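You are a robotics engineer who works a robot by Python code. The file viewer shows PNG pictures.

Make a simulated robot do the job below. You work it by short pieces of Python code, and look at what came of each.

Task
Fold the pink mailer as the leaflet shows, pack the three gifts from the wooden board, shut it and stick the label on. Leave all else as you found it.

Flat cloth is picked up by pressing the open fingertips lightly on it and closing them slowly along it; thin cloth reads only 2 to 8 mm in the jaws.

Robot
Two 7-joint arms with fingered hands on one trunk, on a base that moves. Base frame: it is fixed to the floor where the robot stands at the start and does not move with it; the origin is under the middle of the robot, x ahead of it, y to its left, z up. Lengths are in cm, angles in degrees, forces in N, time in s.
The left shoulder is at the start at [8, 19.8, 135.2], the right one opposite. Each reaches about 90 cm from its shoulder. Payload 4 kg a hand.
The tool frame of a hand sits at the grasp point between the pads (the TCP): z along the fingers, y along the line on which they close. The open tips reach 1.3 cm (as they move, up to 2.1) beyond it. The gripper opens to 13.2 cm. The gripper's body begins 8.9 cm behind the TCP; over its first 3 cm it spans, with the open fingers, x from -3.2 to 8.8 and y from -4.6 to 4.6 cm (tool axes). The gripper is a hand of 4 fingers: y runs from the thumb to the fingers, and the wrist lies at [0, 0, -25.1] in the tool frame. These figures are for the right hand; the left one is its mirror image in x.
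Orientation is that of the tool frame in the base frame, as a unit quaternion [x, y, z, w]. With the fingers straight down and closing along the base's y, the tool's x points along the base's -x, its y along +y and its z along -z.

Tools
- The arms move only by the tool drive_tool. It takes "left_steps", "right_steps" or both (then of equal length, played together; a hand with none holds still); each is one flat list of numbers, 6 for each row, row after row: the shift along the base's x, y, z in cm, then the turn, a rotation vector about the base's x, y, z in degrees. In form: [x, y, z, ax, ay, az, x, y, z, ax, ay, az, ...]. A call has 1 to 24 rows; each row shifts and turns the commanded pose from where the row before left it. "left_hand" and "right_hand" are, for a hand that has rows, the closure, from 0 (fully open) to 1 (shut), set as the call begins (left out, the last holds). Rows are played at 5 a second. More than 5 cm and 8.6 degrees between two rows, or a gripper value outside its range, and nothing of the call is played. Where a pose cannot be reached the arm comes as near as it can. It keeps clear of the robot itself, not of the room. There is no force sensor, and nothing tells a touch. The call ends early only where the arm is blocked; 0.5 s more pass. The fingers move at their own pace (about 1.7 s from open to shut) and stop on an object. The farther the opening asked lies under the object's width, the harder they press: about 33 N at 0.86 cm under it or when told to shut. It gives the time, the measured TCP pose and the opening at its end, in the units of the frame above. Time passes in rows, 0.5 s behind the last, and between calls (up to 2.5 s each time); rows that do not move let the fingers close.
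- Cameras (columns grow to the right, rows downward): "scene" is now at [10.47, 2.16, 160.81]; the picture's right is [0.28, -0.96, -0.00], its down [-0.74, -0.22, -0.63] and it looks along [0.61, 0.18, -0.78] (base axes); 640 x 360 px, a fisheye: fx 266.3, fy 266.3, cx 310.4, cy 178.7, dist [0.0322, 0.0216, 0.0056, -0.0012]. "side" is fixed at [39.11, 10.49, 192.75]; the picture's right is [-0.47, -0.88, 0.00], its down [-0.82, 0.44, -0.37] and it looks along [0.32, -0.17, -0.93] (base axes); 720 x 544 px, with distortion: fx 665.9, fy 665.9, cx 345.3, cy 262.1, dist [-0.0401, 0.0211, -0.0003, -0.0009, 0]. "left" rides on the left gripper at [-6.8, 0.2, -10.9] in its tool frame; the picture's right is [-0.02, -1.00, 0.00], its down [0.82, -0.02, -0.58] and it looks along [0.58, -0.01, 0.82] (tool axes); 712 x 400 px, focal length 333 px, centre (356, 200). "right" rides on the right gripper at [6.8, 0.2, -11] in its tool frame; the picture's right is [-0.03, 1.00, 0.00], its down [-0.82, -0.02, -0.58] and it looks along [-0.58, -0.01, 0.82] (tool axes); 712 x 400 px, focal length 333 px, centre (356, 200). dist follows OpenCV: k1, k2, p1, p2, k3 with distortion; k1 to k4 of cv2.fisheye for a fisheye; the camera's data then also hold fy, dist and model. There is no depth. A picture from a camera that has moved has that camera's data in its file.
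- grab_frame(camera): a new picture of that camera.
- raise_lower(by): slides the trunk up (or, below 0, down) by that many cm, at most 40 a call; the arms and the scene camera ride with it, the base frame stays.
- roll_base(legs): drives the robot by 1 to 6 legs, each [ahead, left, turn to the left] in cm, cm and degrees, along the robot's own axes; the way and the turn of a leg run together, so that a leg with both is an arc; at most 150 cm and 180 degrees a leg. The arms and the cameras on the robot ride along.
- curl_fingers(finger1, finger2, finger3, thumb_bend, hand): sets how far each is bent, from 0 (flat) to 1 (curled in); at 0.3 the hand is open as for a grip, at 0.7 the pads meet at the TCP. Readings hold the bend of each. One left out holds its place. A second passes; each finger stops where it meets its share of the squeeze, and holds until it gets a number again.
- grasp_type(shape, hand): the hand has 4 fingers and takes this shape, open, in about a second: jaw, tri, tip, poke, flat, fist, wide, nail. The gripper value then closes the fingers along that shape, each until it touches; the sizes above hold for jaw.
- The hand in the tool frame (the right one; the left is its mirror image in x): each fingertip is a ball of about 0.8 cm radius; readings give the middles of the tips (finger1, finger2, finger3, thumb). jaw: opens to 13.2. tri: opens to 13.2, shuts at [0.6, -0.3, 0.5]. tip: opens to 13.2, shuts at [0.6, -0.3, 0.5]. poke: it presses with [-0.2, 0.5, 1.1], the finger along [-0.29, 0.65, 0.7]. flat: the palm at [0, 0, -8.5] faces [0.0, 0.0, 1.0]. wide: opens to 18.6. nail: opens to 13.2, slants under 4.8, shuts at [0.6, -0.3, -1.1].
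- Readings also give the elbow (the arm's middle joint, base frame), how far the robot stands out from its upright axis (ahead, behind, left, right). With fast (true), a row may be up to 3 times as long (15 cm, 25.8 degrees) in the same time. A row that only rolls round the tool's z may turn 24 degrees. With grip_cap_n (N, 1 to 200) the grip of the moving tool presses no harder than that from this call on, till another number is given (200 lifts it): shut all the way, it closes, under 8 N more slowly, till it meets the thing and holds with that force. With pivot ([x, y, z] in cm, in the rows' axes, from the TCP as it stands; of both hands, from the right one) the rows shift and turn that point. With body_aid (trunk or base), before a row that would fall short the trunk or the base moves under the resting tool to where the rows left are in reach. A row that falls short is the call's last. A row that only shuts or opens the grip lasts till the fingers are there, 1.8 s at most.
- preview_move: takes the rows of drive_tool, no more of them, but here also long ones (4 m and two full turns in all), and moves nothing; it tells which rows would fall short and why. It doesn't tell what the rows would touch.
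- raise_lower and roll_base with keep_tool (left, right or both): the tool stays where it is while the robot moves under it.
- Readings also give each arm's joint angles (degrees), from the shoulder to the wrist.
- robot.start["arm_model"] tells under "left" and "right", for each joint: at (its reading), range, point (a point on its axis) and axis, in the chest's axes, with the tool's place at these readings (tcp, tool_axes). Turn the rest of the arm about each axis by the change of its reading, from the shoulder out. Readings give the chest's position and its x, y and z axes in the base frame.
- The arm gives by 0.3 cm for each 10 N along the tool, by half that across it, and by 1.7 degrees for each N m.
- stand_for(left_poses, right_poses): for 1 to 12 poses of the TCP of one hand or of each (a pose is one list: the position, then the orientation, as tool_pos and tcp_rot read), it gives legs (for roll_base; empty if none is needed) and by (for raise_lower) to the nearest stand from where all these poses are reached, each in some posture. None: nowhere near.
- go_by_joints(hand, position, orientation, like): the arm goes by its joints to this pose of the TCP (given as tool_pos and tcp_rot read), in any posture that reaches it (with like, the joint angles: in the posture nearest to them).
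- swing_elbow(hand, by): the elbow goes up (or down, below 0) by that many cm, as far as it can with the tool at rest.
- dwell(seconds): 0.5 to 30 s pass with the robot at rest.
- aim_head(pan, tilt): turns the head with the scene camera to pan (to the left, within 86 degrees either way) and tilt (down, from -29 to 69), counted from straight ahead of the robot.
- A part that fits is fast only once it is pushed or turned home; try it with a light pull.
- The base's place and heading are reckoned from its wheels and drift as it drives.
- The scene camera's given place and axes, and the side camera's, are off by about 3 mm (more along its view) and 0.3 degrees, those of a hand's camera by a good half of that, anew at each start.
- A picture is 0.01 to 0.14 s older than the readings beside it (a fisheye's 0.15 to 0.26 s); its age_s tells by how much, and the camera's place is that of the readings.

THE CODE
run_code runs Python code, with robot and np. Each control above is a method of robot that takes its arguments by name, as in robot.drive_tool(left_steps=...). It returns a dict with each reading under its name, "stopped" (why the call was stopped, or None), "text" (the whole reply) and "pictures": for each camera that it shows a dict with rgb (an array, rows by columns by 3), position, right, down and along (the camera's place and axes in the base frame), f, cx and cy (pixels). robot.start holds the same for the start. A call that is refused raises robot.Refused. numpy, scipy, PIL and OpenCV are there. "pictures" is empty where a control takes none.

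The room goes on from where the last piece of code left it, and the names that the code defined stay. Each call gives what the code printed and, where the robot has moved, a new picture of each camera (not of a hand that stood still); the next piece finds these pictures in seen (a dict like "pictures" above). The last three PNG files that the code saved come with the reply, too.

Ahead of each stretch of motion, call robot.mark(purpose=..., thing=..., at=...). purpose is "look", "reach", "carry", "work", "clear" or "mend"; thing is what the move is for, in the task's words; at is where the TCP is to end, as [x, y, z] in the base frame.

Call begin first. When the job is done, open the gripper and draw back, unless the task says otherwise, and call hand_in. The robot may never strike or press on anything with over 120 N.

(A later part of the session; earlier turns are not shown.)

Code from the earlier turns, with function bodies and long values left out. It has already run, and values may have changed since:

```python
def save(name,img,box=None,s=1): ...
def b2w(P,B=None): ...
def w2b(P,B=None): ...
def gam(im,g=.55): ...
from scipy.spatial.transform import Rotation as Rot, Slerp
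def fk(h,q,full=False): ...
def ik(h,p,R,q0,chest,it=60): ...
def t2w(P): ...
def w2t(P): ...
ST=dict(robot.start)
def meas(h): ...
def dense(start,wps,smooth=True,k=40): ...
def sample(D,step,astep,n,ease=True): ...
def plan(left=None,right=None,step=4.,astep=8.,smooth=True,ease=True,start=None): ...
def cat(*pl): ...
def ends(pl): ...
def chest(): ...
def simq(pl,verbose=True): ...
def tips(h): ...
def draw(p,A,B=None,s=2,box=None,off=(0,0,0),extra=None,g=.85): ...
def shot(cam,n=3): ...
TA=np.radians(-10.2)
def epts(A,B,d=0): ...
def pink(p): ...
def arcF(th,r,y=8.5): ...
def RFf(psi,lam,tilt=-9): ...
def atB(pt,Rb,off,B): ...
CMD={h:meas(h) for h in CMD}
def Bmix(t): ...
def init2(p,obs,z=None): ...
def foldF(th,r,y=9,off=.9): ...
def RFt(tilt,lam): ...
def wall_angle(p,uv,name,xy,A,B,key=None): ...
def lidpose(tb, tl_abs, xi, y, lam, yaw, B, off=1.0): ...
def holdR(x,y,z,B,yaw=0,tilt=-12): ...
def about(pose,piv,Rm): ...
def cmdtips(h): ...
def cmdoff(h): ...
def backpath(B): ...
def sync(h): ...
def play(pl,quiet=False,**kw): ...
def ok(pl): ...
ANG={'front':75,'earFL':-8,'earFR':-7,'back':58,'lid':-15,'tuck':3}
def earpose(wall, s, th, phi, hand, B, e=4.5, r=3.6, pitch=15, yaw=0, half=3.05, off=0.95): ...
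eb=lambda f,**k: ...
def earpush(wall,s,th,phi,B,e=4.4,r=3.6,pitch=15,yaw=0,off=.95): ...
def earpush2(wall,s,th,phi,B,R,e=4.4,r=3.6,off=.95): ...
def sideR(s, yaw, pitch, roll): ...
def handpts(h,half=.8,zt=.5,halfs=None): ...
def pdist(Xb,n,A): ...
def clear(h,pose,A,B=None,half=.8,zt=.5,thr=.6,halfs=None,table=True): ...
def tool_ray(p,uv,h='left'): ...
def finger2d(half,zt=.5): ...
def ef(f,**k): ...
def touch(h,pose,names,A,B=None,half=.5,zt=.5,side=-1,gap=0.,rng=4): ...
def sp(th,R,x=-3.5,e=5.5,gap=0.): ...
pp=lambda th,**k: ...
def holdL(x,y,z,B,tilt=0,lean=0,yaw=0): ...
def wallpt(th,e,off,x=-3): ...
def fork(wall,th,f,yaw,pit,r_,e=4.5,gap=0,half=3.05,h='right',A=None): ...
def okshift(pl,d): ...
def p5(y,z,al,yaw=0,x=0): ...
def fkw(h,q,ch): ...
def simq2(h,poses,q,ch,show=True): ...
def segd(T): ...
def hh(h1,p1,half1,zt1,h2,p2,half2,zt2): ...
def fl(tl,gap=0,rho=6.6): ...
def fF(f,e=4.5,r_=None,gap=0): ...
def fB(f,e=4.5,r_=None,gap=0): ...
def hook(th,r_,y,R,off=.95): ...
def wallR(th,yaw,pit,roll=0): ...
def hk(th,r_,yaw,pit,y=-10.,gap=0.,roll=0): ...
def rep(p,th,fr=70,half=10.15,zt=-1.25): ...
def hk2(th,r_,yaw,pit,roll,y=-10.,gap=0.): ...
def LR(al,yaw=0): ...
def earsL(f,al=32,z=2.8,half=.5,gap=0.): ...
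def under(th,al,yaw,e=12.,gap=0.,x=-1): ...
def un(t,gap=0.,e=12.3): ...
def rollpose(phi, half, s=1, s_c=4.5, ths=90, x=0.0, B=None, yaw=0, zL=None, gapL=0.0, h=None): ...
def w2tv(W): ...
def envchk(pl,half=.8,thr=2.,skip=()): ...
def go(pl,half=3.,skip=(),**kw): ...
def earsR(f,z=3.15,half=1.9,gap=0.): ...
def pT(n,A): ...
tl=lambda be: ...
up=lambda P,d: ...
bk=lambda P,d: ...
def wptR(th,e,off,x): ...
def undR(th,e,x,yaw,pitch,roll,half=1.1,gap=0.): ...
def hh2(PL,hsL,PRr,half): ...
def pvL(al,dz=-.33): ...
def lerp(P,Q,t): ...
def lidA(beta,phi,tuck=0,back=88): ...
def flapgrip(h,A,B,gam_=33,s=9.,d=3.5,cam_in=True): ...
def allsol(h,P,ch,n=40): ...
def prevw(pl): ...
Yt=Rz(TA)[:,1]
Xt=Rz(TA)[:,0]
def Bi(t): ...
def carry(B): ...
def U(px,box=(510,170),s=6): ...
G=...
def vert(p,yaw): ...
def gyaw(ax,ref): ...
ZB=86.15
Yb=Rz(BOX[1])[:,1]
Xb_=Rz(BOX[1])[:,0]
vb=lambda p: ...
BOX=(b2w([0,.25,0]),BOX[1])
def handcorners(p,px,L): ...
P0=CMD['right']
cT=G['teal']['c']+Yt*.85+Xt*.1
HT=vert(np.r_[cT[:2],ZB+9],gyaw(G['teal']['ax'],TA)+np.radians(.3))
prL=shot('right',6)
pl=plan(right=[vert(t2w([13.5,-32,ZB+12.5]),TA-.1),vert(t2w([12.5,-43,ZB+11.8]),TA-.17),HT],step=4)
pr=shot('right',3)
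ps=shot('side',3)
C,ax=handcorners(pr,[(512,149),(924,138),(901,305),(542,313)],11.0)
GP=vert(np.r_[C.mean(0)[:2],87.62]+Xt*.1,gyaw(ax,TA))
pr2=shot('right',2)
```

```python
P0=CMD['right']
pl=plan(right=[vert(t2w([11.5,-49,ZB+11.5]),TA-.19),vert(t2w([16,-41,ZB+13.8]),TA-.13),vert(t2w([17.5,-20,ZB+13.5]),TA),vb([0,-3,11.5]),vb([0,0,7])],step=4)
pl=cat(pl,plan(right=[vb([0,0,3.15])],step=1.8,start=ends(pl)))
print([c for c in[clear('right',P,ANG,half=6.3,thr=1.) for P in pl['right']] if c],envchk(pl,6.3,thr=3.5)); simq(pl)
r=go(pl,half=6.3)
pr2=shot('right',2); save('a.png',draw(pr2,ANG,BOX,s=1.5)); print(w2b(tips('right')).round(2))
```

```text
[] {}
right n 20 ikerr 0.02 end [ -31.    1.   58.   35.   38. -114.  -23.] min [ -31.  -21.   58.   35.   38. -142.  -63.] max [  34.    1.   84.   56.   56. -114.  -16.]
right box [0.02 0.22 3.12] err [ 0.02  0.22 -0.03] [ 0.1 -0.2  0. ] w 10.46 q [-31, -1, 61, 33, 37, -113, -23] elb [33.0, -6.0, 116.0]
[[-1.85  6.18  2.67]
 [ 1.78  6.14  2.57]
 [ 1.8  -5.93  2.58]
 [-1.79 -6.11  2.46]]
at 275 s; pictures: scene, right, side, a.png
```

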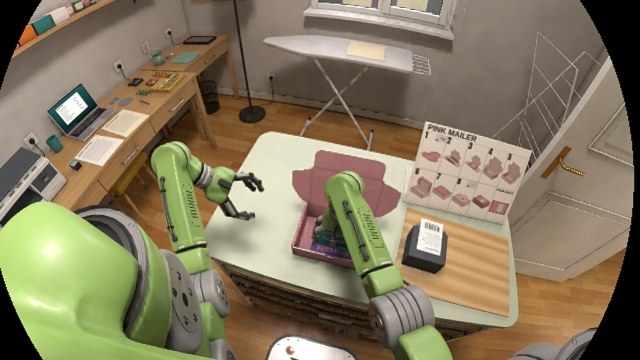

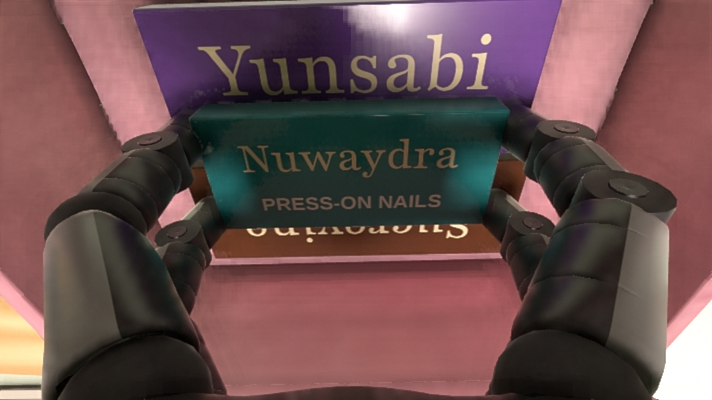

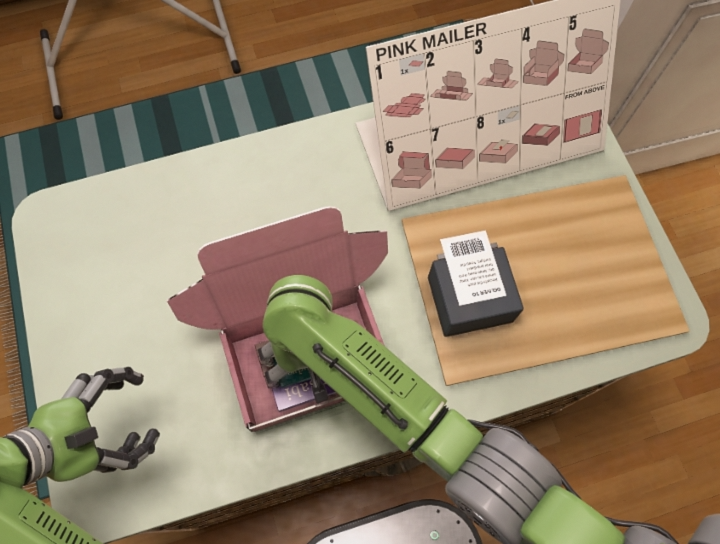

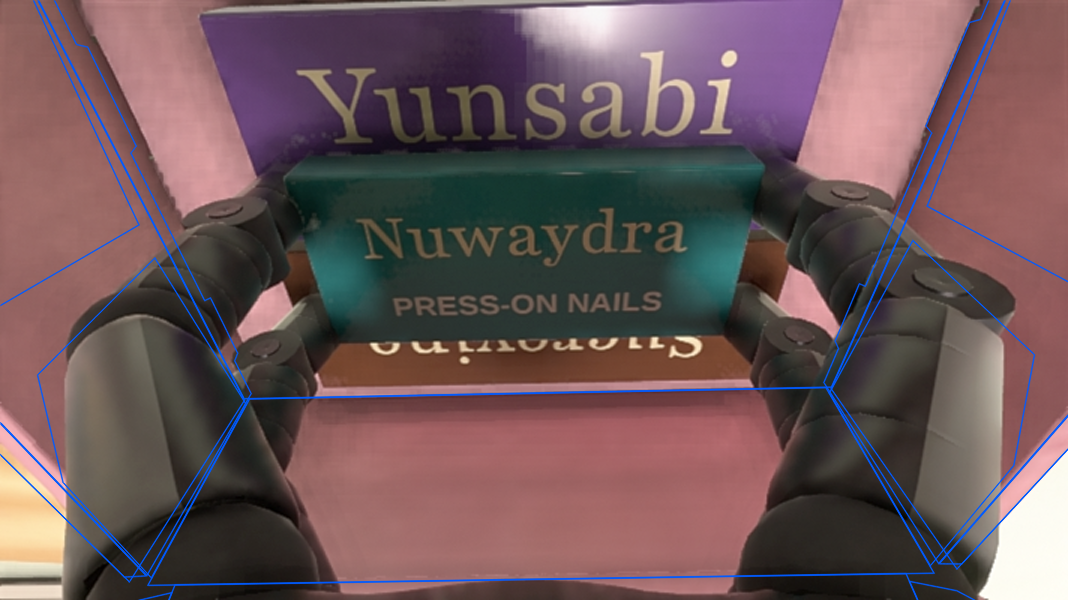

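```python
def lidA(beta,phi,tuck=0,back=None):
    if back is None: back=np.interp(beta,[80,100],[91,85.5])
    return {**ANG,'back':back,'lid':180-back-beta,'flapL':phi,'flapR':phi,'tuck':tuck}
beta0=180-ANG['back']-ANG['lid']; print(beta0)
FG=lambda h,A,B=None: flapgrip(h,A,B or BOX,cam_in=False)
def pitchY(P,deg): return (P[0],Rot.from_rotvec(np.radians(-deg)*Yb).as_matrix()@P[1])
A0=lidA(beta0,0)
PRE={h:pitchY(bk(FG(h,A0),5.5),8) for h in('left','right')}
for h in PRE: print(h,w2b(PRE[h][0]).round(1),clear(h,PRE[h],A0,half=3.4,thr=2.5))
P0=CMD['right']; PLp=CMD['left']
wr=[vb([0,0,8]),lerp(vb([-1,-5,16]),(b2w([-1,-5,16]),PRE['right'][1]),.15),lerp(vb([2,-15,20]),(b2w([2,-15,20]),PRE['right'][1]),.55),(b2w([7.5,-18.5,20.5]),pitchY(PRE['right'],8)[1]),PRE['right']]
wl=[lerp(PLp,(b2w([8,20,21]),pitchY(PRE['left'],8)[1]),.6),(b2w([8,18.5,20.5]),pitchY(PRE['left'],8)[1]),PRE['left']]
M1=plan(left=wl,right=wr,step=4)
for h in M1: print(h,[(i,c) for i,c in enumerate([clear(h,P,A0,half=3.4 if h=='left' else max(3.4,6.9-.45*max(0,i-3)),thr=1.) for i,P in enumerate(M1[h])]) if c])
simq(M1); print(envchk(M1,3.4,thr=3)); print(ok(M1))
SEQ=[(beta0,0),(beta0,25),(103,50),(101,72),(97,88),(91,94),(80,95),(65,95),(55,94),(45,93)]
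for k in SEQ:
    A=lidA(*k); print(k,[{n:v for n,v in clear(h,FG(h,A),A,half=.9,thr=1.3).items() if not n.startswith('flap')} for h in('left','right')],hh('left',FG('left',A),.9,.5,'right',FG('right',A),.9,.5))
full=cat(M1,plan(left=[FG('left',A0)],right=[FG('right',A0)],start=ends(M1)),plan(left=[FG('left',lidA(*k)) for k in SEQ[1:]],right=[FG('right',lidA(*k)) for k in SEQ[1:]],start={h:FG(h,A0) for h in PRE}))
simq(full); print(ok(full),envchk(full,.9,thr=3))
```

```text
104.1
left [11.5 17.4 20.6] {}
right [ 11.5 -17.4  20.6] {}
left []
right []
left n 16 ikerr 0.01 end [  17.   27.   54.   22.   97. -152. -119.] min [  17.  -23.   54.   22.   97. -154. -140.] max [  37.   27.   75.   63.  106. -152. -119.]
right n 16 ikerr 0.01 end [   6.   26.   51.   27.   93. -146. -117.] min [ -31.  -21.   51.   27.   39. -147. -117.] max [   9.   26.   88.   49.   94. -117.  -19.]
{('right', 'leaflet'): (2.9, 'thp', 15)}
True
(104.1, 0) [{'lid': ('f2T', 1.3)}, {'lid': ('f3T', 1.3)}] ('f3T', 'f3T', 23.5)
(104.1, 25) [{'lid': ('f3T', 1.3)}, {'lid': ('f3T', 1.3)}] ('f2m', 'f2m', 22.4)
(103, 50) [{'lid': ('f3T', 1.3)}, {'lid': ('f2T', 1.3)}] ('f2p', 'f2p', 18.8)
(101, 72) [{'lid': ('f2T', 1.3)}, {'lid': ('f2T', 1.3)}] ('f2p', 'f2p', 14.2)
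(97, 88) [{'lid': ('f2T', 1.1)}, {'lid': ('f2T', 1.1)}] ('wrist', 'wrist', 9.4)
(91, 94) [{'lid': ('f2T', 1.0)}, {'lid': ('f2T', 1.0)}] ('wrist', 'wrist', 5.8)
(80, 95) [{'lid': ('f2T', 1.0)}, {'lid': ('f2T', 1.0)}] ('wrist', 'wrist', 5.2)
(65, 95) [{'lid': ('f2T', 1.0)}, {'lid': ('f2T', 1.0)}] ('wrist', 'wrist', 5.2)
(55, 94) [{'lid': ('f2T', 1.0)}, {'lid': ('f2T', 1.0)}] ('wrist', 'wrist', 5.8)
(45, 93) [{'lid': ('f2T', 1.0), 'sideL': ('thd', 1.1), 'spineL': ('thT', 1.1), 'innerL': ('thT', 1.1)}, {'lid': ('f2T', 1.0), 'sideR': ('thT', 1.1), 'spineR': ('thT', 1.1), 'innerR': ('thT', 1.1)}] ('wrist', 'wrist', 6.4)
left n 37 ikerr 0.01 end [-25. -45.  22. 106. -70. -33.   4.] min [ -25.  -54.   22.   20.  -70. -154. -140.] max [ 37.  30.  78. 106. 106. -33.   4.]
right n 37 ikerr 0.01 end [-45. -42.  33.  93. -65. -52.  12.] min [ -45.  -47.   33.   23.  -65. -147. -117.] max [  9.  31.  88.  95.  94. -52.  12.]
True {}
at 275 s; pictures: scene, side
```

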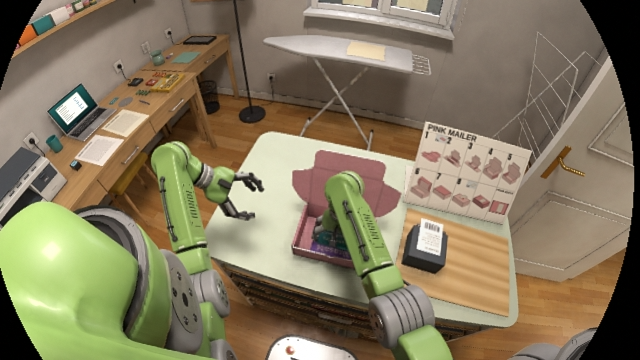

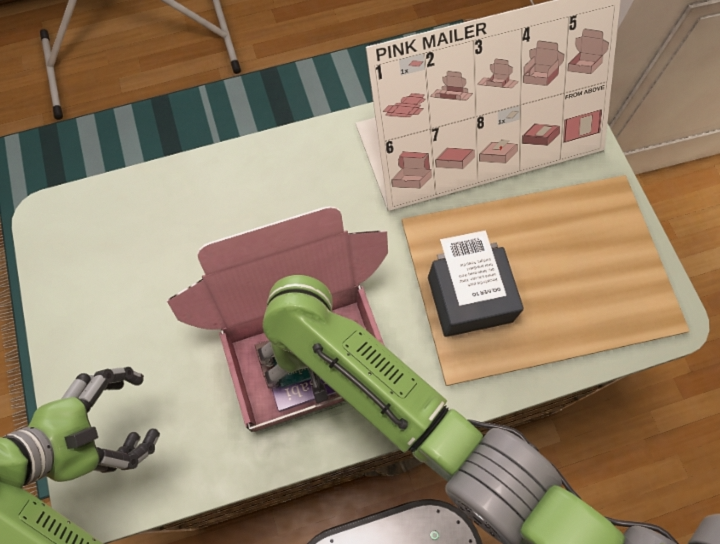

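```python
def traj(pl,ch=None,every=2):
    ch=ch or chest()
    for h,ps_ in pl.items():
        q=np.array(ST[h+'_joint angles'],float); print(h)
        for i,(p,R) in enumerate(ps_):
            q0=q; q,e=ik(h,p,R,q,ch); pj=fk(h,q,True)[2]
            if i%every==0 or i==len(ps_)-1: print(i,q.round().astype(int).tolist(),'dq %.0f'%np.abs(q-q0).max(),'j3pt',pj[2].round(),'elb',pj[3].round(),'wr',pj[5].round())
traj(full)
print(fk('right',np.array([10,-44,88,64,55,-140,-32.]),True)[2].round())
```

```text
left
0 [37, -23, 74, 63, 106, -154, -140] dq 2 j3pt [  3.  16. -15.] elb [ 15.  25. -23.] wr [ 38.  43. -14.]
2 [34, -18, 75, 57, 105, -154, -136] dq 3 j3pt [  4.  17. -16.] elb [ 17.  26. -22.] wr [ 41.  42. -13.]
4 [30, -12, 75, 51, 104, -154, -132] dq 3 j3pt [  5.  18. -16.] elb [ 19.  26. -21.] wr [ 44.  41. -12.]
6 [27, -6, 74, 45, 103, -154, -128] dq 3 j3pt [  6.  19. -17.] elb [ 21.  27. -20.] wr [ 48.  40. -12.]
8 [24, -1, 72, 40, 101, -154, -125] dq 3 j3pt [  8.  20. -17.] elb [ 23.  27. -19.] wr [ 50.  39. -11.]
10 [22, 5, 69, 36, 100, -153, -123] dq 3 j3pt [  9.  20. -17.] elb [ 25.  27. -18.] wr [ 53.  38. -11.]
12 [19, 13, 64, 30, 99, -153, -121] dq 5 j3pt [ 11.  21. -16.] elb [ 28.  27. -17.] wr [ 56.  37. -11.]
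14 [18, 24, 56, 24, 97, -152, -119] dq 6 j3pt [ 14.  22. -15.] elb [ 31.  27. -15.] wr [ 60.  36. -11.]
16 [16, 28, 50, 21, 95, -151, -119] dq 4 j3pt [ 15.  22. -15.] elb [ 32.  26. -15.] wr [ 62.  35. -13.]
18 [14, 25, 50, 22, 92, -148, -116] dq 4 j3pt [ 15.  21. -15.] elb [ 32.  26. -16.] wr [ 61.  33. -16.]
20 [14, 10, 62, 32, 87, -141, -104] dq 8 j3pt [ 11.  20. -17.] elb [ 27.  25. -18.] wr [ 57.  32. -14.]
22 [13, -4, 70, 43, 78, -134, -94] dq 7 j3pt [  7.  19. -17.] elb [ 23.  23. -20.] wr [ 52.  30. -13.]
24 [9, -15, 75, 54, 66, -126, -82] dq 6 j3pt [  4.  19. -16.] elb [ 20.  22. -22.] wr [ 49.  26. -13.]
26 [3, -24, 77, 62, 53, -119, -69] dq 7 j3pt [  1.  19. -15.] elb [ 17.  20. -22.] wr [ 46.  22. -12.]
28 [-4, -31, 77, 70, 38, -112, -54] dq 8 j3pt [ -1.  20. -14.] elb [ 14.  19. -23.] wr [ 43.  17. -13.]
30 [-12, -41, 73, 83, 20, -99, -43] dq 10 j3pt [ -3.  22. -13.] elb [  9.  20. -25.] wr [ 37.  14. -15.]
32 [-17, -52, 59, 100, 0, -70, -44] dq 15 j3pt [ -5.  24. -10.] elb [  0.  22. -27.] wr [ 29.  13. -21.]
34 [-22, -53, 42, 104, -32, -43, -28] dq 18 j3pt [ -5.  25. -10.] elb [ -5.  25. -27.] wr [ 24.  13. -29.]
36 [-25, -45, 22, 106, -70, -33, 4] dq 14 j3pt [ -3.  25. -12.] elb [ -6.  26. -29.] wr [ 21.  14. -36.]
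right
0 [-31, -1, 64, 32, 39, -117, -21] dq 4 j3pt [  8. -20. -17.] elb [ 22. -11. -21.] wr [ 48.   5. -22.]
2 [-29, -10, 79, 37, 48, -129, -23] dq 8 j3pt [  5. -21. -17.] elb [ 20. -13. -19.] wr [ 47.   2. -15.]
4 [-21, -20, 87, 45, 57, -136, -37] dq 9 j3pt [  3. -22. -16.] elb [ 18. -16. -19.] wr [ 46.  -5. -11.]
6 [-10, -21, 88, 49, 67, -139, -57] dq 10 j3pt [  2. -21. -16.] elb [ 19. -18. -19.] wr [ 47. -13.  -9.]
8 [-1, -16, 85, 47, 78, -143, -74] dq 9 j3pt [  3. -20. -16.] elb [ 20. -20. -19.] wr [ 49. -19.  -9.]
10 [4, -11, 79, 47, 85, -145, -91] dq 8 j3pt [  5. -20. -16.] elb [ 22. -21. -19.] wr [ 51. -23.  -9.]
12 [8, -2, 72, 44, 91, -146, -107] dq 8 j3pt [  7. -20. -17.] elb [ 24. -22. -19.] wr [ 53. -26. -10.]
14 [8, 17, 59, 32, 94, -147, -117] dq 13 j3pt [ 13. -20. -16.] elb [ 30. -23. -17.] wr [ 60. -27. -11.]
16 [5, 28, 47, 25, 91, -144, -117] dq 4 j3pt [ 16. -20. -15.] elb [ 33. -22. -15.] wr [ 63. -24. -13.]
18 [3, 27, 46, 26, 89, -141, -114] dq 4 j3pt [ 15. -20. -15.] elb [ 32. -21. -16.] wr [ 63. -23. -16.]
20 [2, 11, 59, 35, 83, -135, -101] dq 7 j3pt [ 11. -20. -16.] elb [ 28. -21. -19.] wr [ 59. -22. -14.]
22 [0, -1, 66, 45, 73, -129, -89] dq 6 j3pt [  7. -20. -17.] elb [ 24. -20. -21.] wr [ 54. -20. -13.]
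24 [-4, -11, 71, 54, 62, -122, -76] dq 7 j3pt [  5. -20. -16.] elb [ 21. -19. -22.] wr [ 50. -17. -13.]
26 [-10, -18, 73, 61, 48, -117, -61] dq 8 j3pt [  3. -21. -16.] elb [ 18. -18. -23.] wr [ 47. -13. -12.]
28 [-18, -23, 74, 66, 34, -112, -45] dq 8 j3pt [  2. -22. -15.] elb [ 16. -17. -23.] wr [ 44.  -8. -13.]
30 [-26, -33, 71, 76, 16, -102, -33] dq 10 j3pt [ -0. -24. -14.] elb [ 12. -18. -25.] wr [ 38.  -5. -15.]
32 [-34, -44, 60, 91, -7, -78, -29] dq 12 j3pt [ -2. -26. -12.] elb [  5. -22. -27.] wr [ 30.  -5. -21.]
34 [-41, -47, 46, 95, -37, -58, -12] dq 16 j3pt [ -1. -28. -12.] elb [  1. -26. -28.] wr [ 24.  -5. -29.]
36 [-45, -42, 33, 93, -65, -52, 12] dq 9 j3pt [ -0. -28. -12.] elb [  1. -27. -30.] wr [ 22.  -6. -36.]
[[  8. -20.  10.]
 [  8. -20.   0.]
 [ -4. -18. -12.]
 [ 10. -20. -22.]
 [ 21. -22. -22.]
 [ 40. -25. -16.]
 [ 40. -25. -23.]]
at 275 s; pictures: none, as the robot has not moved
```

```python
robot.mark(purpose='clear',thing='teal gift (press-on nails)',at=M1['right'][2][0].round(1).tolist())
r=go({'right':[P0]*2+M1['right'][:3]},half=6.9,right_hand=.36)
M1b={'right':M1['right'][3:],'left':plan(left=wl,step=4)['left']}
n=len(M1b['right']); M1b['left']=sample(dense(CMD['left'],wl,True),4,8,n,True)
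robot.mark(purpose='reach',thing="lid's side flaps of the mailer",at=PRE['right'][0].round(1).tolist())
r=go(M1b,half=3.4,right_hand=.72,left_hand=.6,grip_cap_n=200)
ps=shot('side',3); pr=shot('right',2); pl_=shot('left',2)
save('a.png',draw(ps,A0,BOX,s=3,box=(140,170,440,460)))
save('b.png',draw(pr,A0,BOX,s=1.5))
save('c.png',draw(pl_,A0,BOX,s=1.5))
```

```text
right box [-0.72 -1.84 12.82] err [-0.08 -0.    0.18] [ 0.2 -0.3 -0.1] w 11.86 q [-29, -11, 80, 37, 48, -129, -23] elb [31.0, -8.0, 119.0]
right box [ 11.84 -17.37  20.36] err [ 0.37  0.   -0.21] [0.2 0.1 0.2] w 5.15 q [6, 27, 52, 25, 92, -145, -118] elb [42.0, -19.0, 124.0]
left box [11.79 17.48 20.48] err [ 0.32  0.11 -0.09] [-0.2 -0.2 -0.2] w 5.13 q [17, 27, 54, 22, 96, -151, -120] elb [50.0, 30.0, 124.0]
at 282 s; pictures: scene, right, left, side, a.png, b.png, c.png
```

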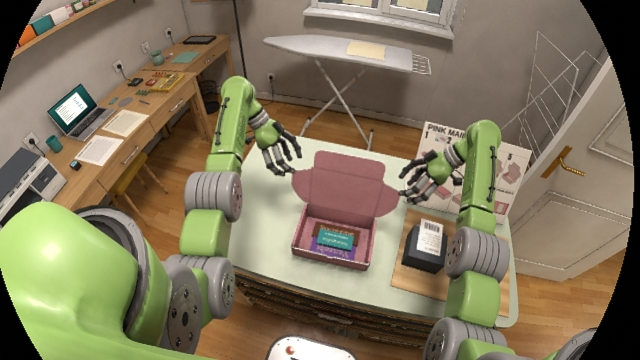

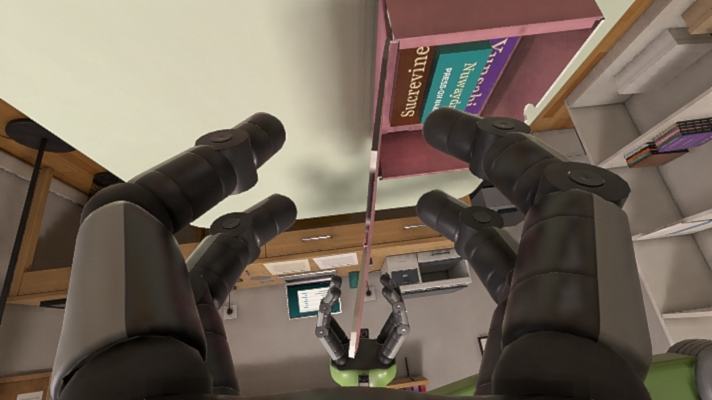

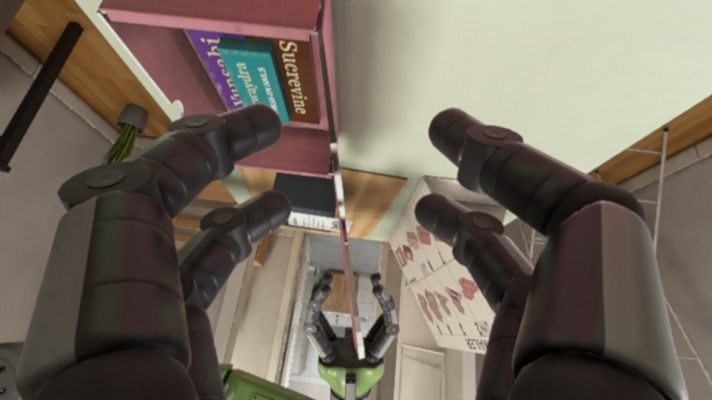

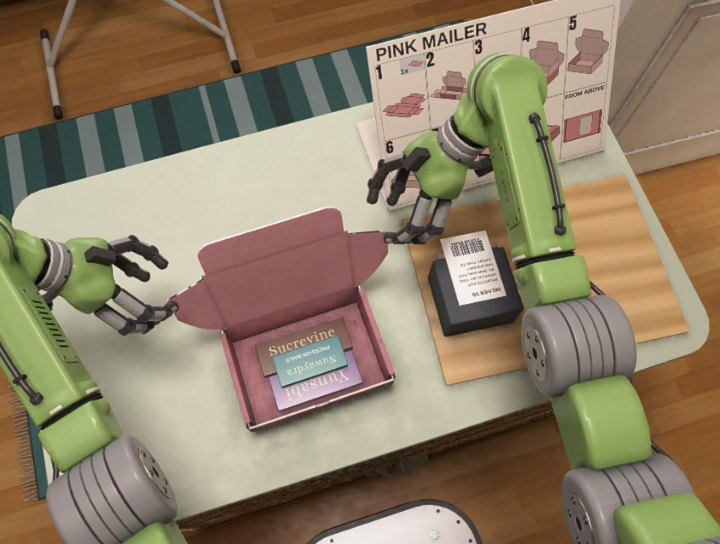

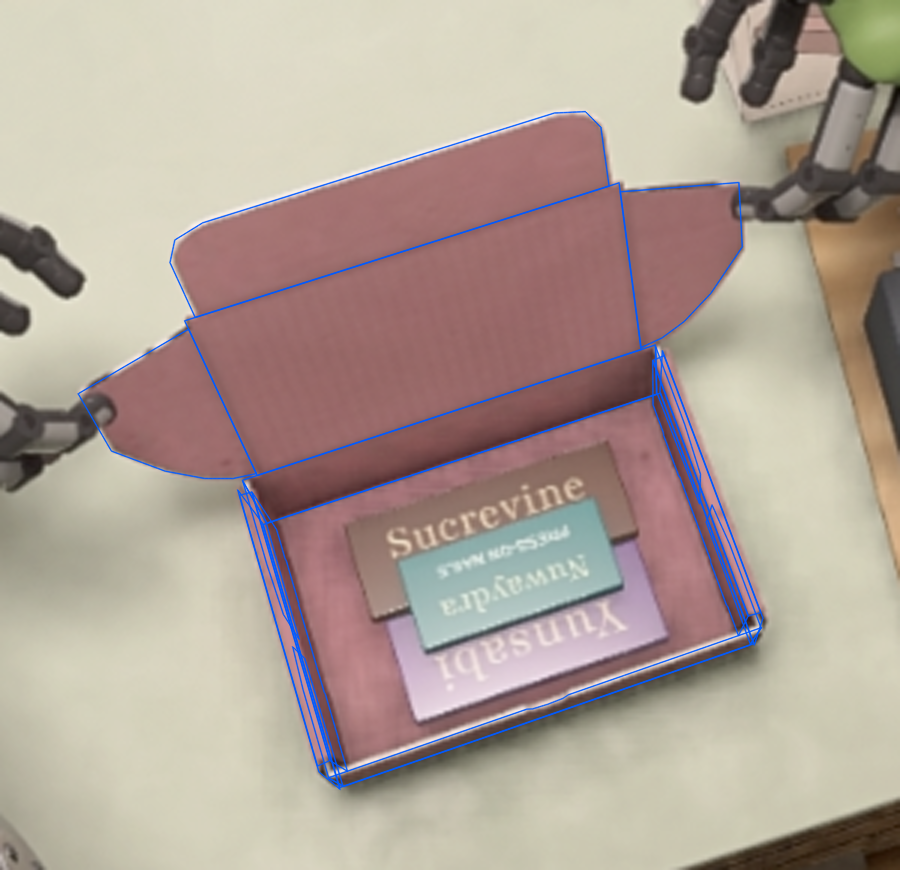

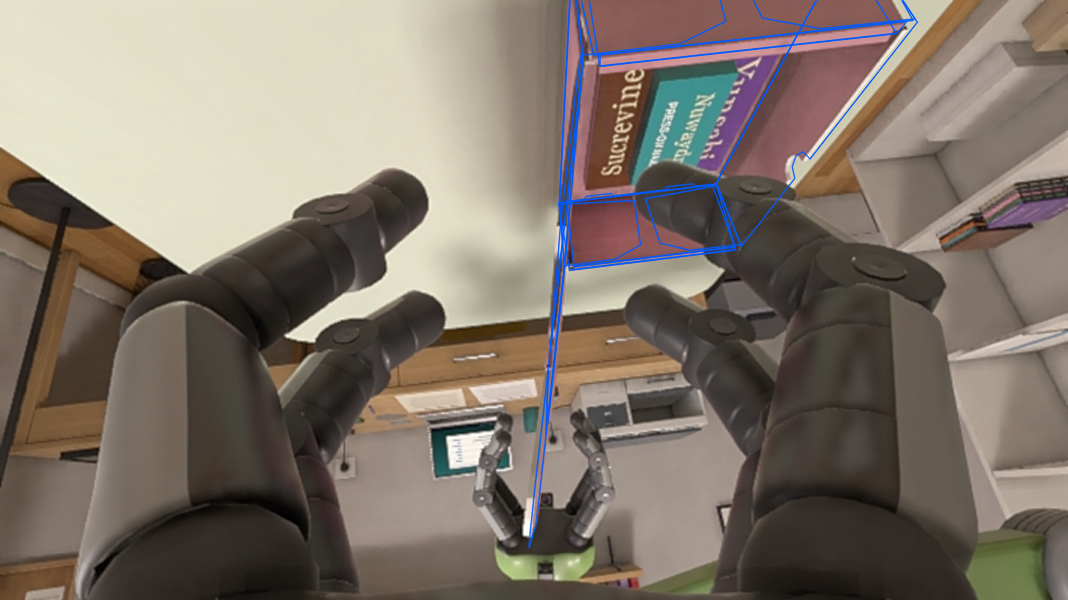

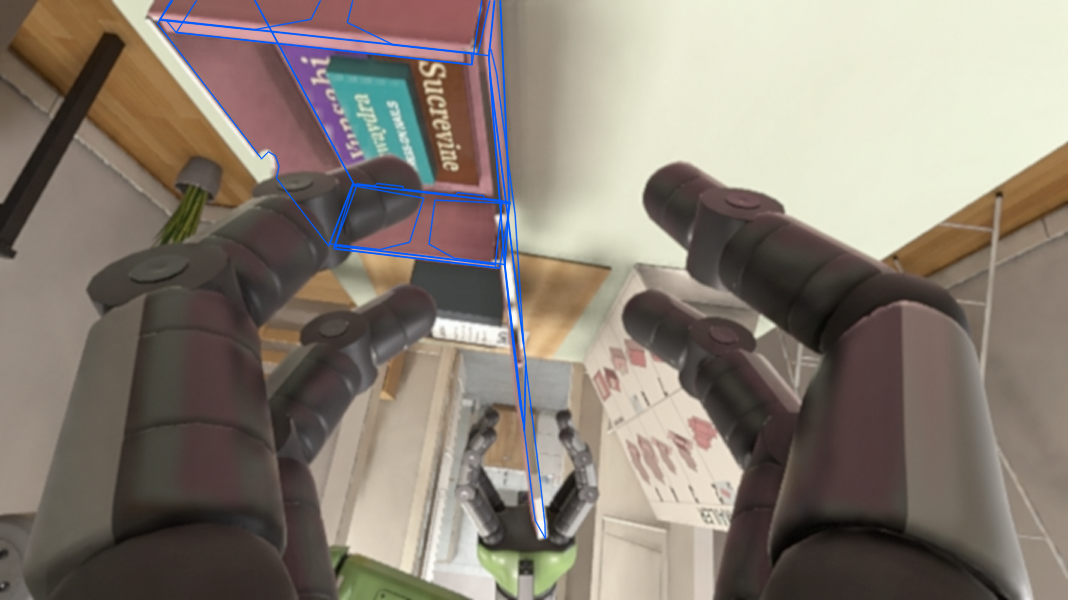

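```python
G0s={h:FG(h,A0) for h in PRE}
cor=-Xb_*.15+np.array([0,0,.1])
M2=plan(left=[(G0s['left'][0]+cor,G0s['left'][1])],right=[(G0s['right'][0]+cor,G0s['right'][1])],step=2)
r=go(M2,half=3.4)
r=go({h:[CMD[h]]*4 for h in PRE},half=1,left_hand=1,right_hand=1)
for h in PRE: print(h,w2b(tips(h)).round(2).tolist())
ps=shot('side',3); pr=shot('right',2); pl_=shot('left',2)
save('a.png',draw(ps,A0,BOX,s=3,box=(140,170,440,460)))
save('b.png',draw(pr,A0,BOX,s=1.5))
```

```text
left box [10.25 14.55 16.2 ] err [0.04 0.18 0.01] [ 0.1  0.  -0. ] w 5.13 q [14, 29, 48, 19, 93, -149, -119] elb [50.0, 28.0, 123.0]
right box [ 10.46 -14.26  15.94] err [ 0.26  0.11 -0.25] [ 0.4 -0.1  0.4] w 5.15 q [3, 30, 44, 22, 90, -142, -118] elb [43.0, -18.0, 123.0]
left box [10.21 14.51 16.21] err [0.01 0.14 0.02] [ 0.1 -0.1  0. ] w 0.01 q [14, 29, 48, 19, 93, -149, -119] elb [50.0, 28.0, 123.0]
right box [ 10.27 -14.16  16.06] err [ 0.06  0.22 -0.13] [ 0.4 -0.1  0.4] w 0.0 q [3, 30, 45, 22, 90, -142, -118] elb [43.0, -18.0, 123.0]
left [[9.19, 15.73, 15.01], [9.8, 12.66, 16.9], [10.96, 12.74, 16.63], [10.49, 15.78, 14.83]]
right [[9.34, -15.51, 14.95], [9.8, -12.45, 16.87], [10.93, -12.5, 16.53], [10.42, -15.47, 14.64]]
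at 286 s; pictures: scene, right, left, side, a.png, b.png
```

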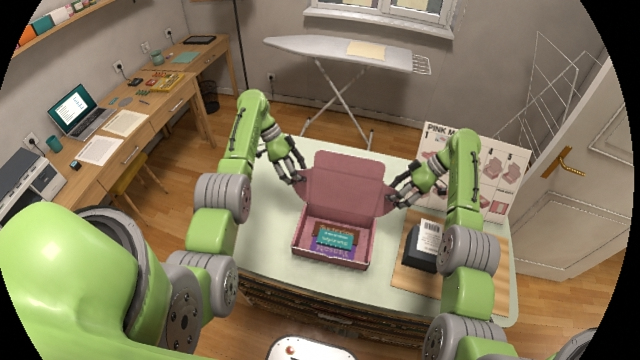

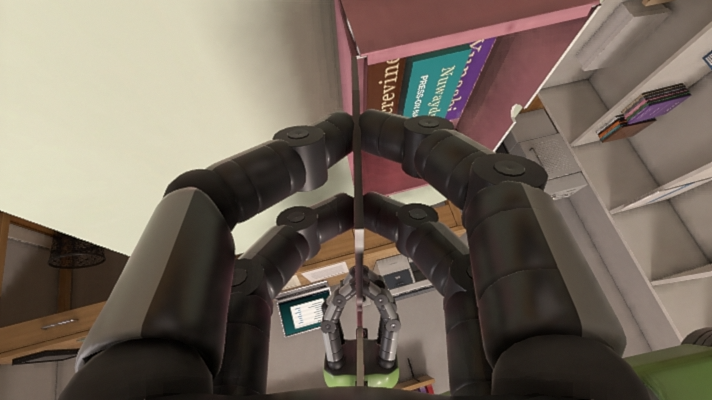

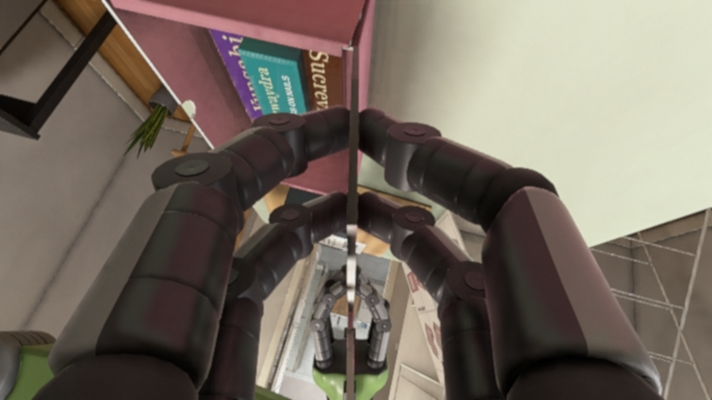

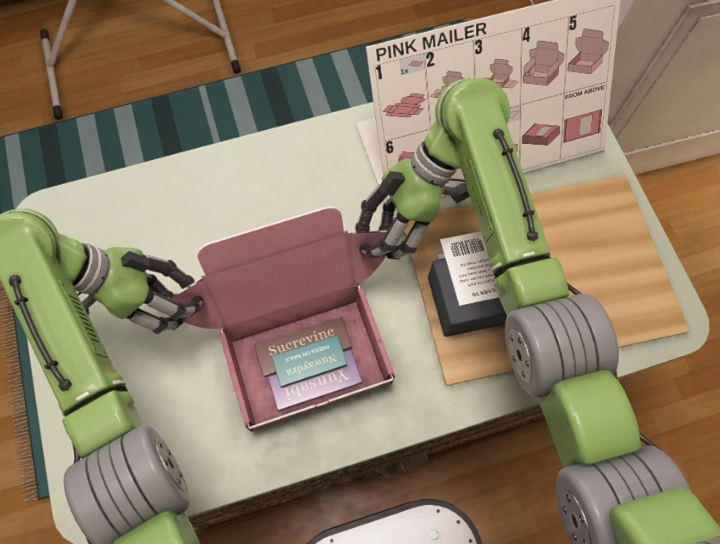

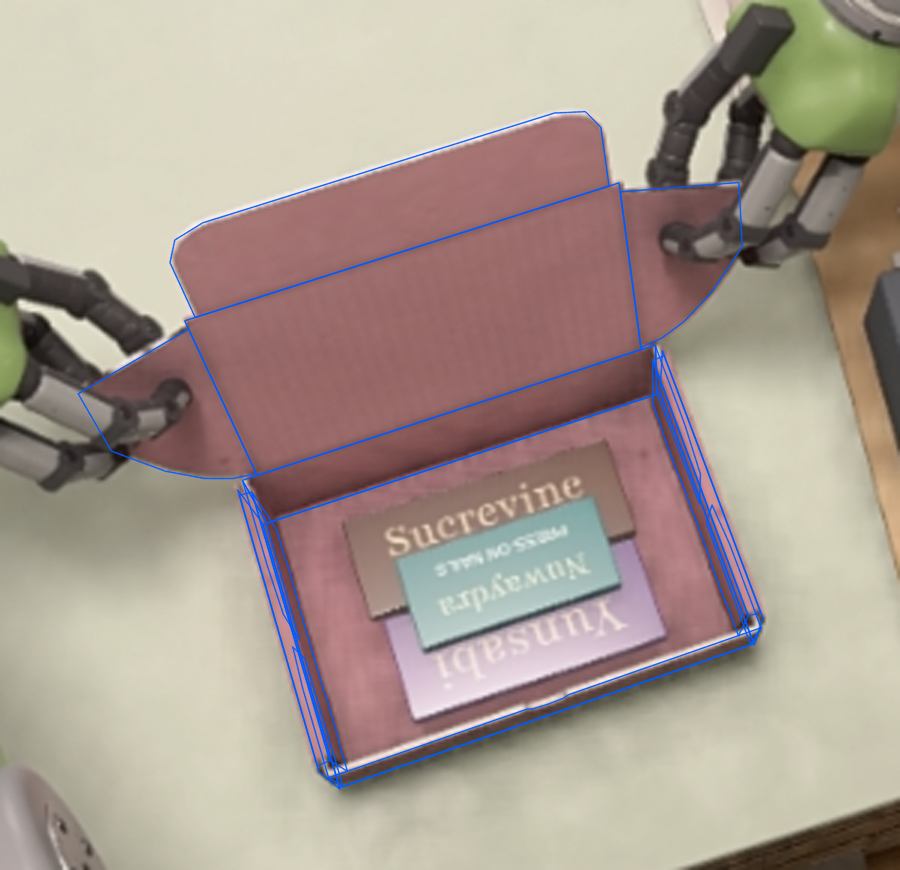

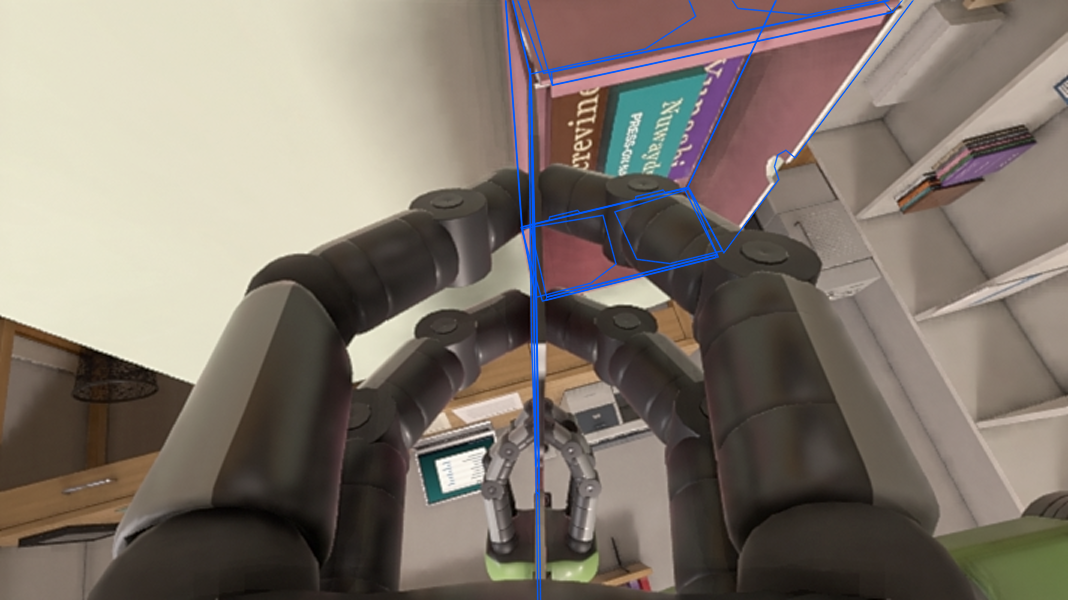

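```python
def FGc(h,A): P=FG(h,A); return (P[0]+cor,P[1])
def seqplan(K,step=2.2,astep=6.5): return plan(left=[FGc('left',lidA(*k)) for k in K],right=[FGc('right',lidA(*k)) for k in K],step=step,astep=astep)
M3=seqplan([(beta0,12),(beta0,25),(103.5,38),(103,50),(102,62),(101,72),(99,82),(96,89),(91,94)])
robot.mark(purpose='work',thing="lid's side flaps of the mailer",at=M3['right'][-1][0].round(1).tolist())
r=go(M3,half=1)
for h in PRE: print(h,w2b(tips(h)).round(2).tolist())
ps=shot('side',3); pr=shot('right',2); pl_=shot('left',2); A=lidA(91,94)
save('a.png',draw(ps,A,BOX,s=3,box=(140,170,440,460)))
save('b.png',draw(pr,A,BOX,s=1.5))
save('c.png',draw(pl_,A,BOX,s=1.5))
```

```text
left box [ 3.97 10.33 16.59] err [-0.05 -0.01  0.03] [ 0.3  0.1 -0. ] w 0.01 q [-11, -40, 76, 79, 22, -102, -43] elb [27.0, 26.0, 114.0]
right box [  4.06 -10.22  16.64] err [0.04 0.11 0.08] [-0.1 -0.2  0.3] w 0.0 q [-25, -32, 75, 72, 18, -104, -33] elb [23.0, -11.0, 115.0]
left [[2.67, 9.54, 15.3], [5.84, 9.78, 17.01], [5.76, 10.87, 17.16], [2.64, 10.84, 15.34]]
right [[2.73, -9.5, 15.36], [5.89, -9.63, 17.23], [5.78, -10.82, 17.27], [2.69, -10.62, 15.32]]
at 290 s; pictures: scene, right, left, side, a.png, b.png, c.png
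```

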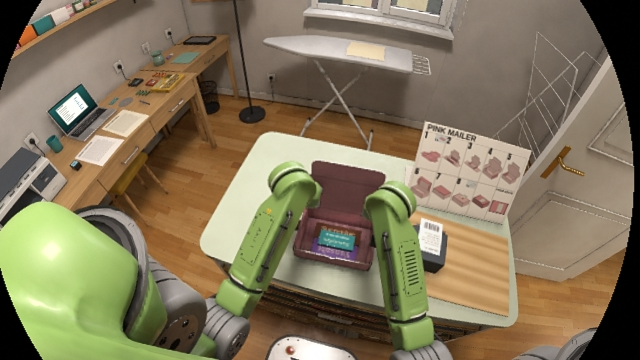

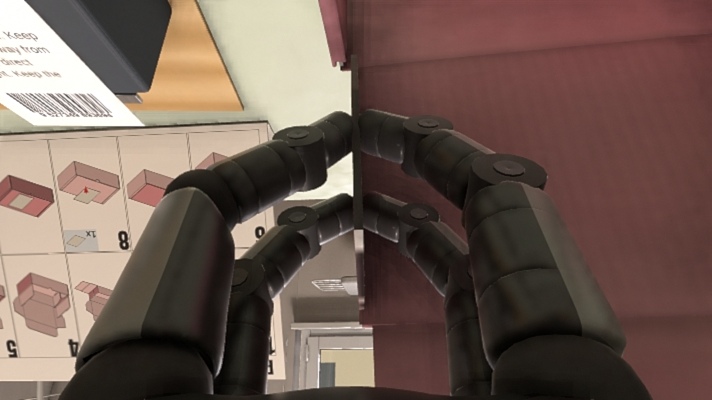

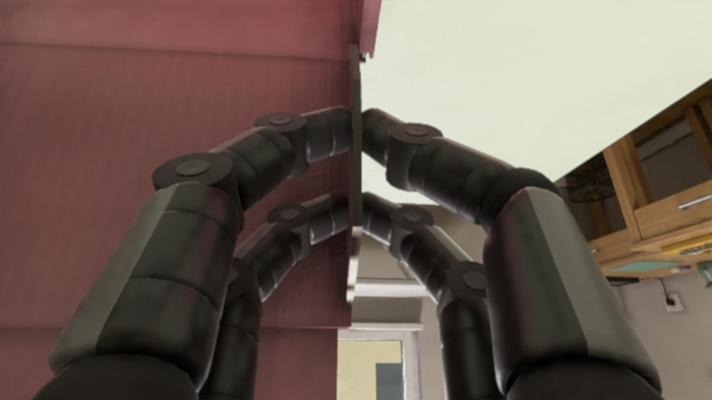

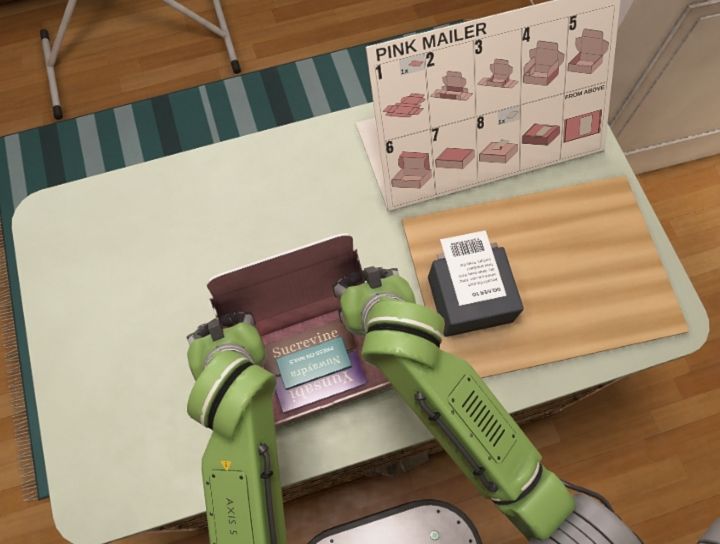

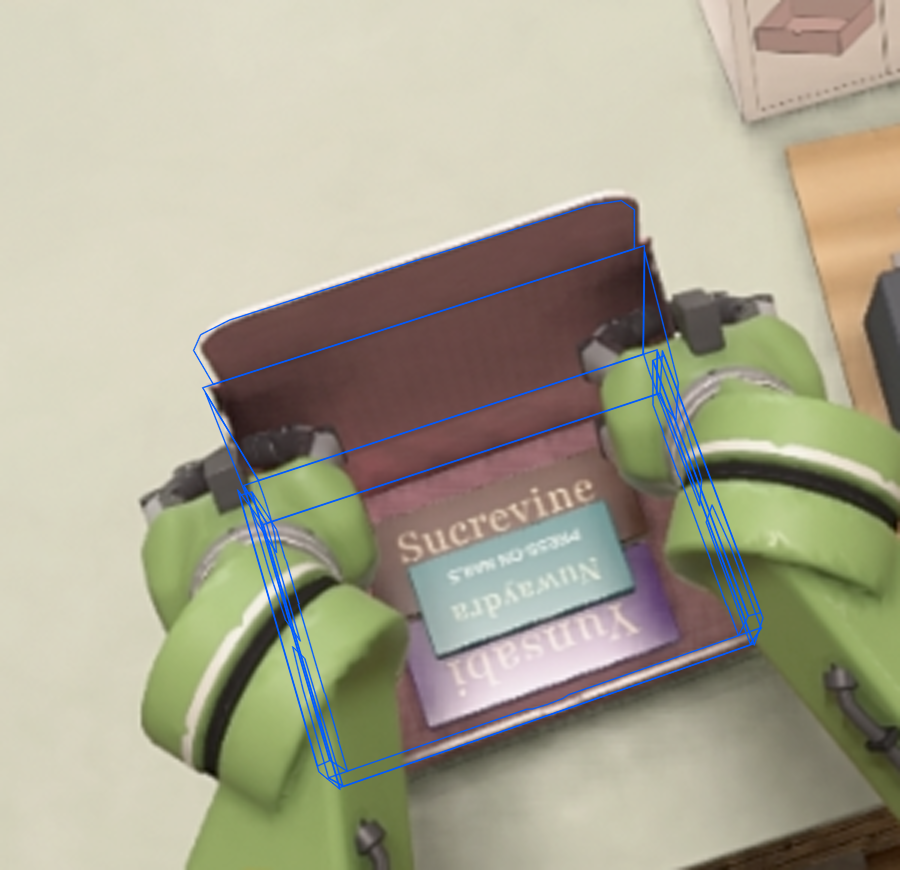

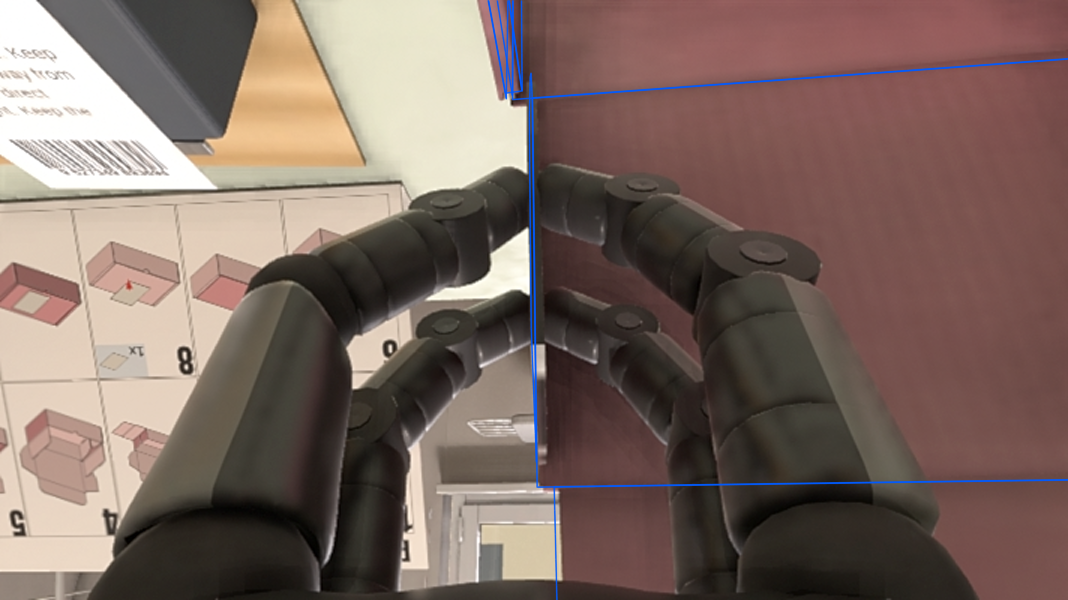

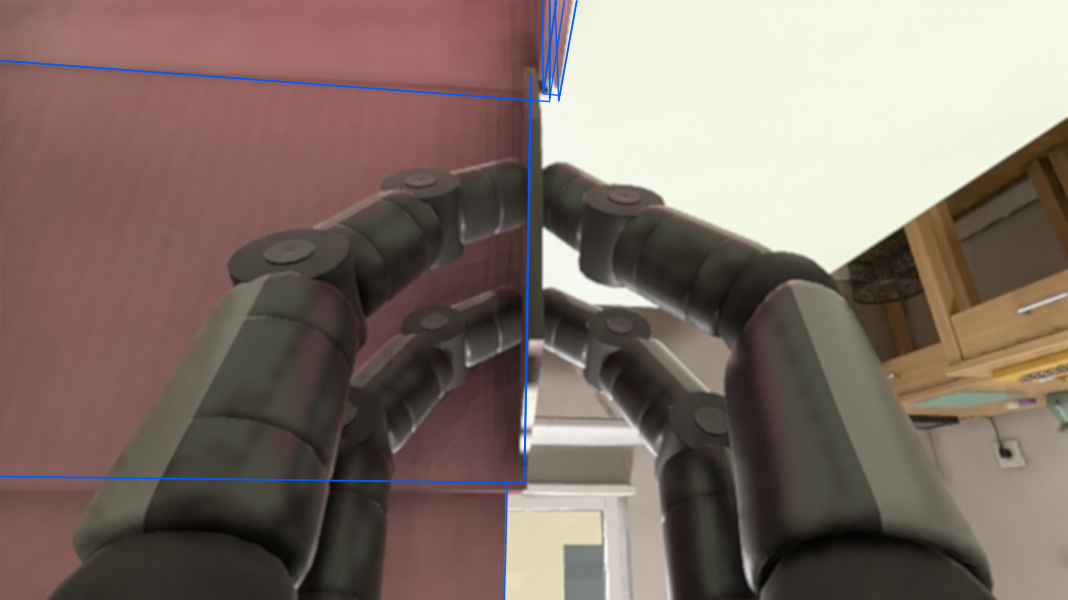

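```python
prLab=pr
M4=seqplan([(85,95),(78,95.5),(71,95.5),(64,95)],astep=5)
robot.mark(purpose='work',thing='lid of the mailer',at=FGc('right',lidA(45,93))[0].round(1).tolist())
r=go(M4,half=1)
ps=shot('side',3); pr=shot('right',2); pl_=shot('left',2); A=lidA(64,95)
save('a.png',draw(ps,A,BOX,s=3,box=(140,220,440,480)))
save('b.png',draw(pr,A,BOX,s=1.5))
save('c.png',draw(pl_,A,BOX,s=1.5))
```

```text
left box [-0.4  10.29 14.16] err [-0.14  0.02  0.26] [ 0.4  0.2 -0.2] w 0.01 q [-20, -55, 50, 104, -15, -56, -38] elb [16.0, 33.0, 112.0]
right box [ -0.4  -10.19  13.85] err [-0.14  0.08 -0.05] [-0.1 -0.1  0.6] w 0.0 q [-38, -50, 58, 92, -24, -65, -21] elb [12.0, -15.0, 111.0]
at 292 s; pictures: scene, right, left, side, a.png, b.png, c.png
```

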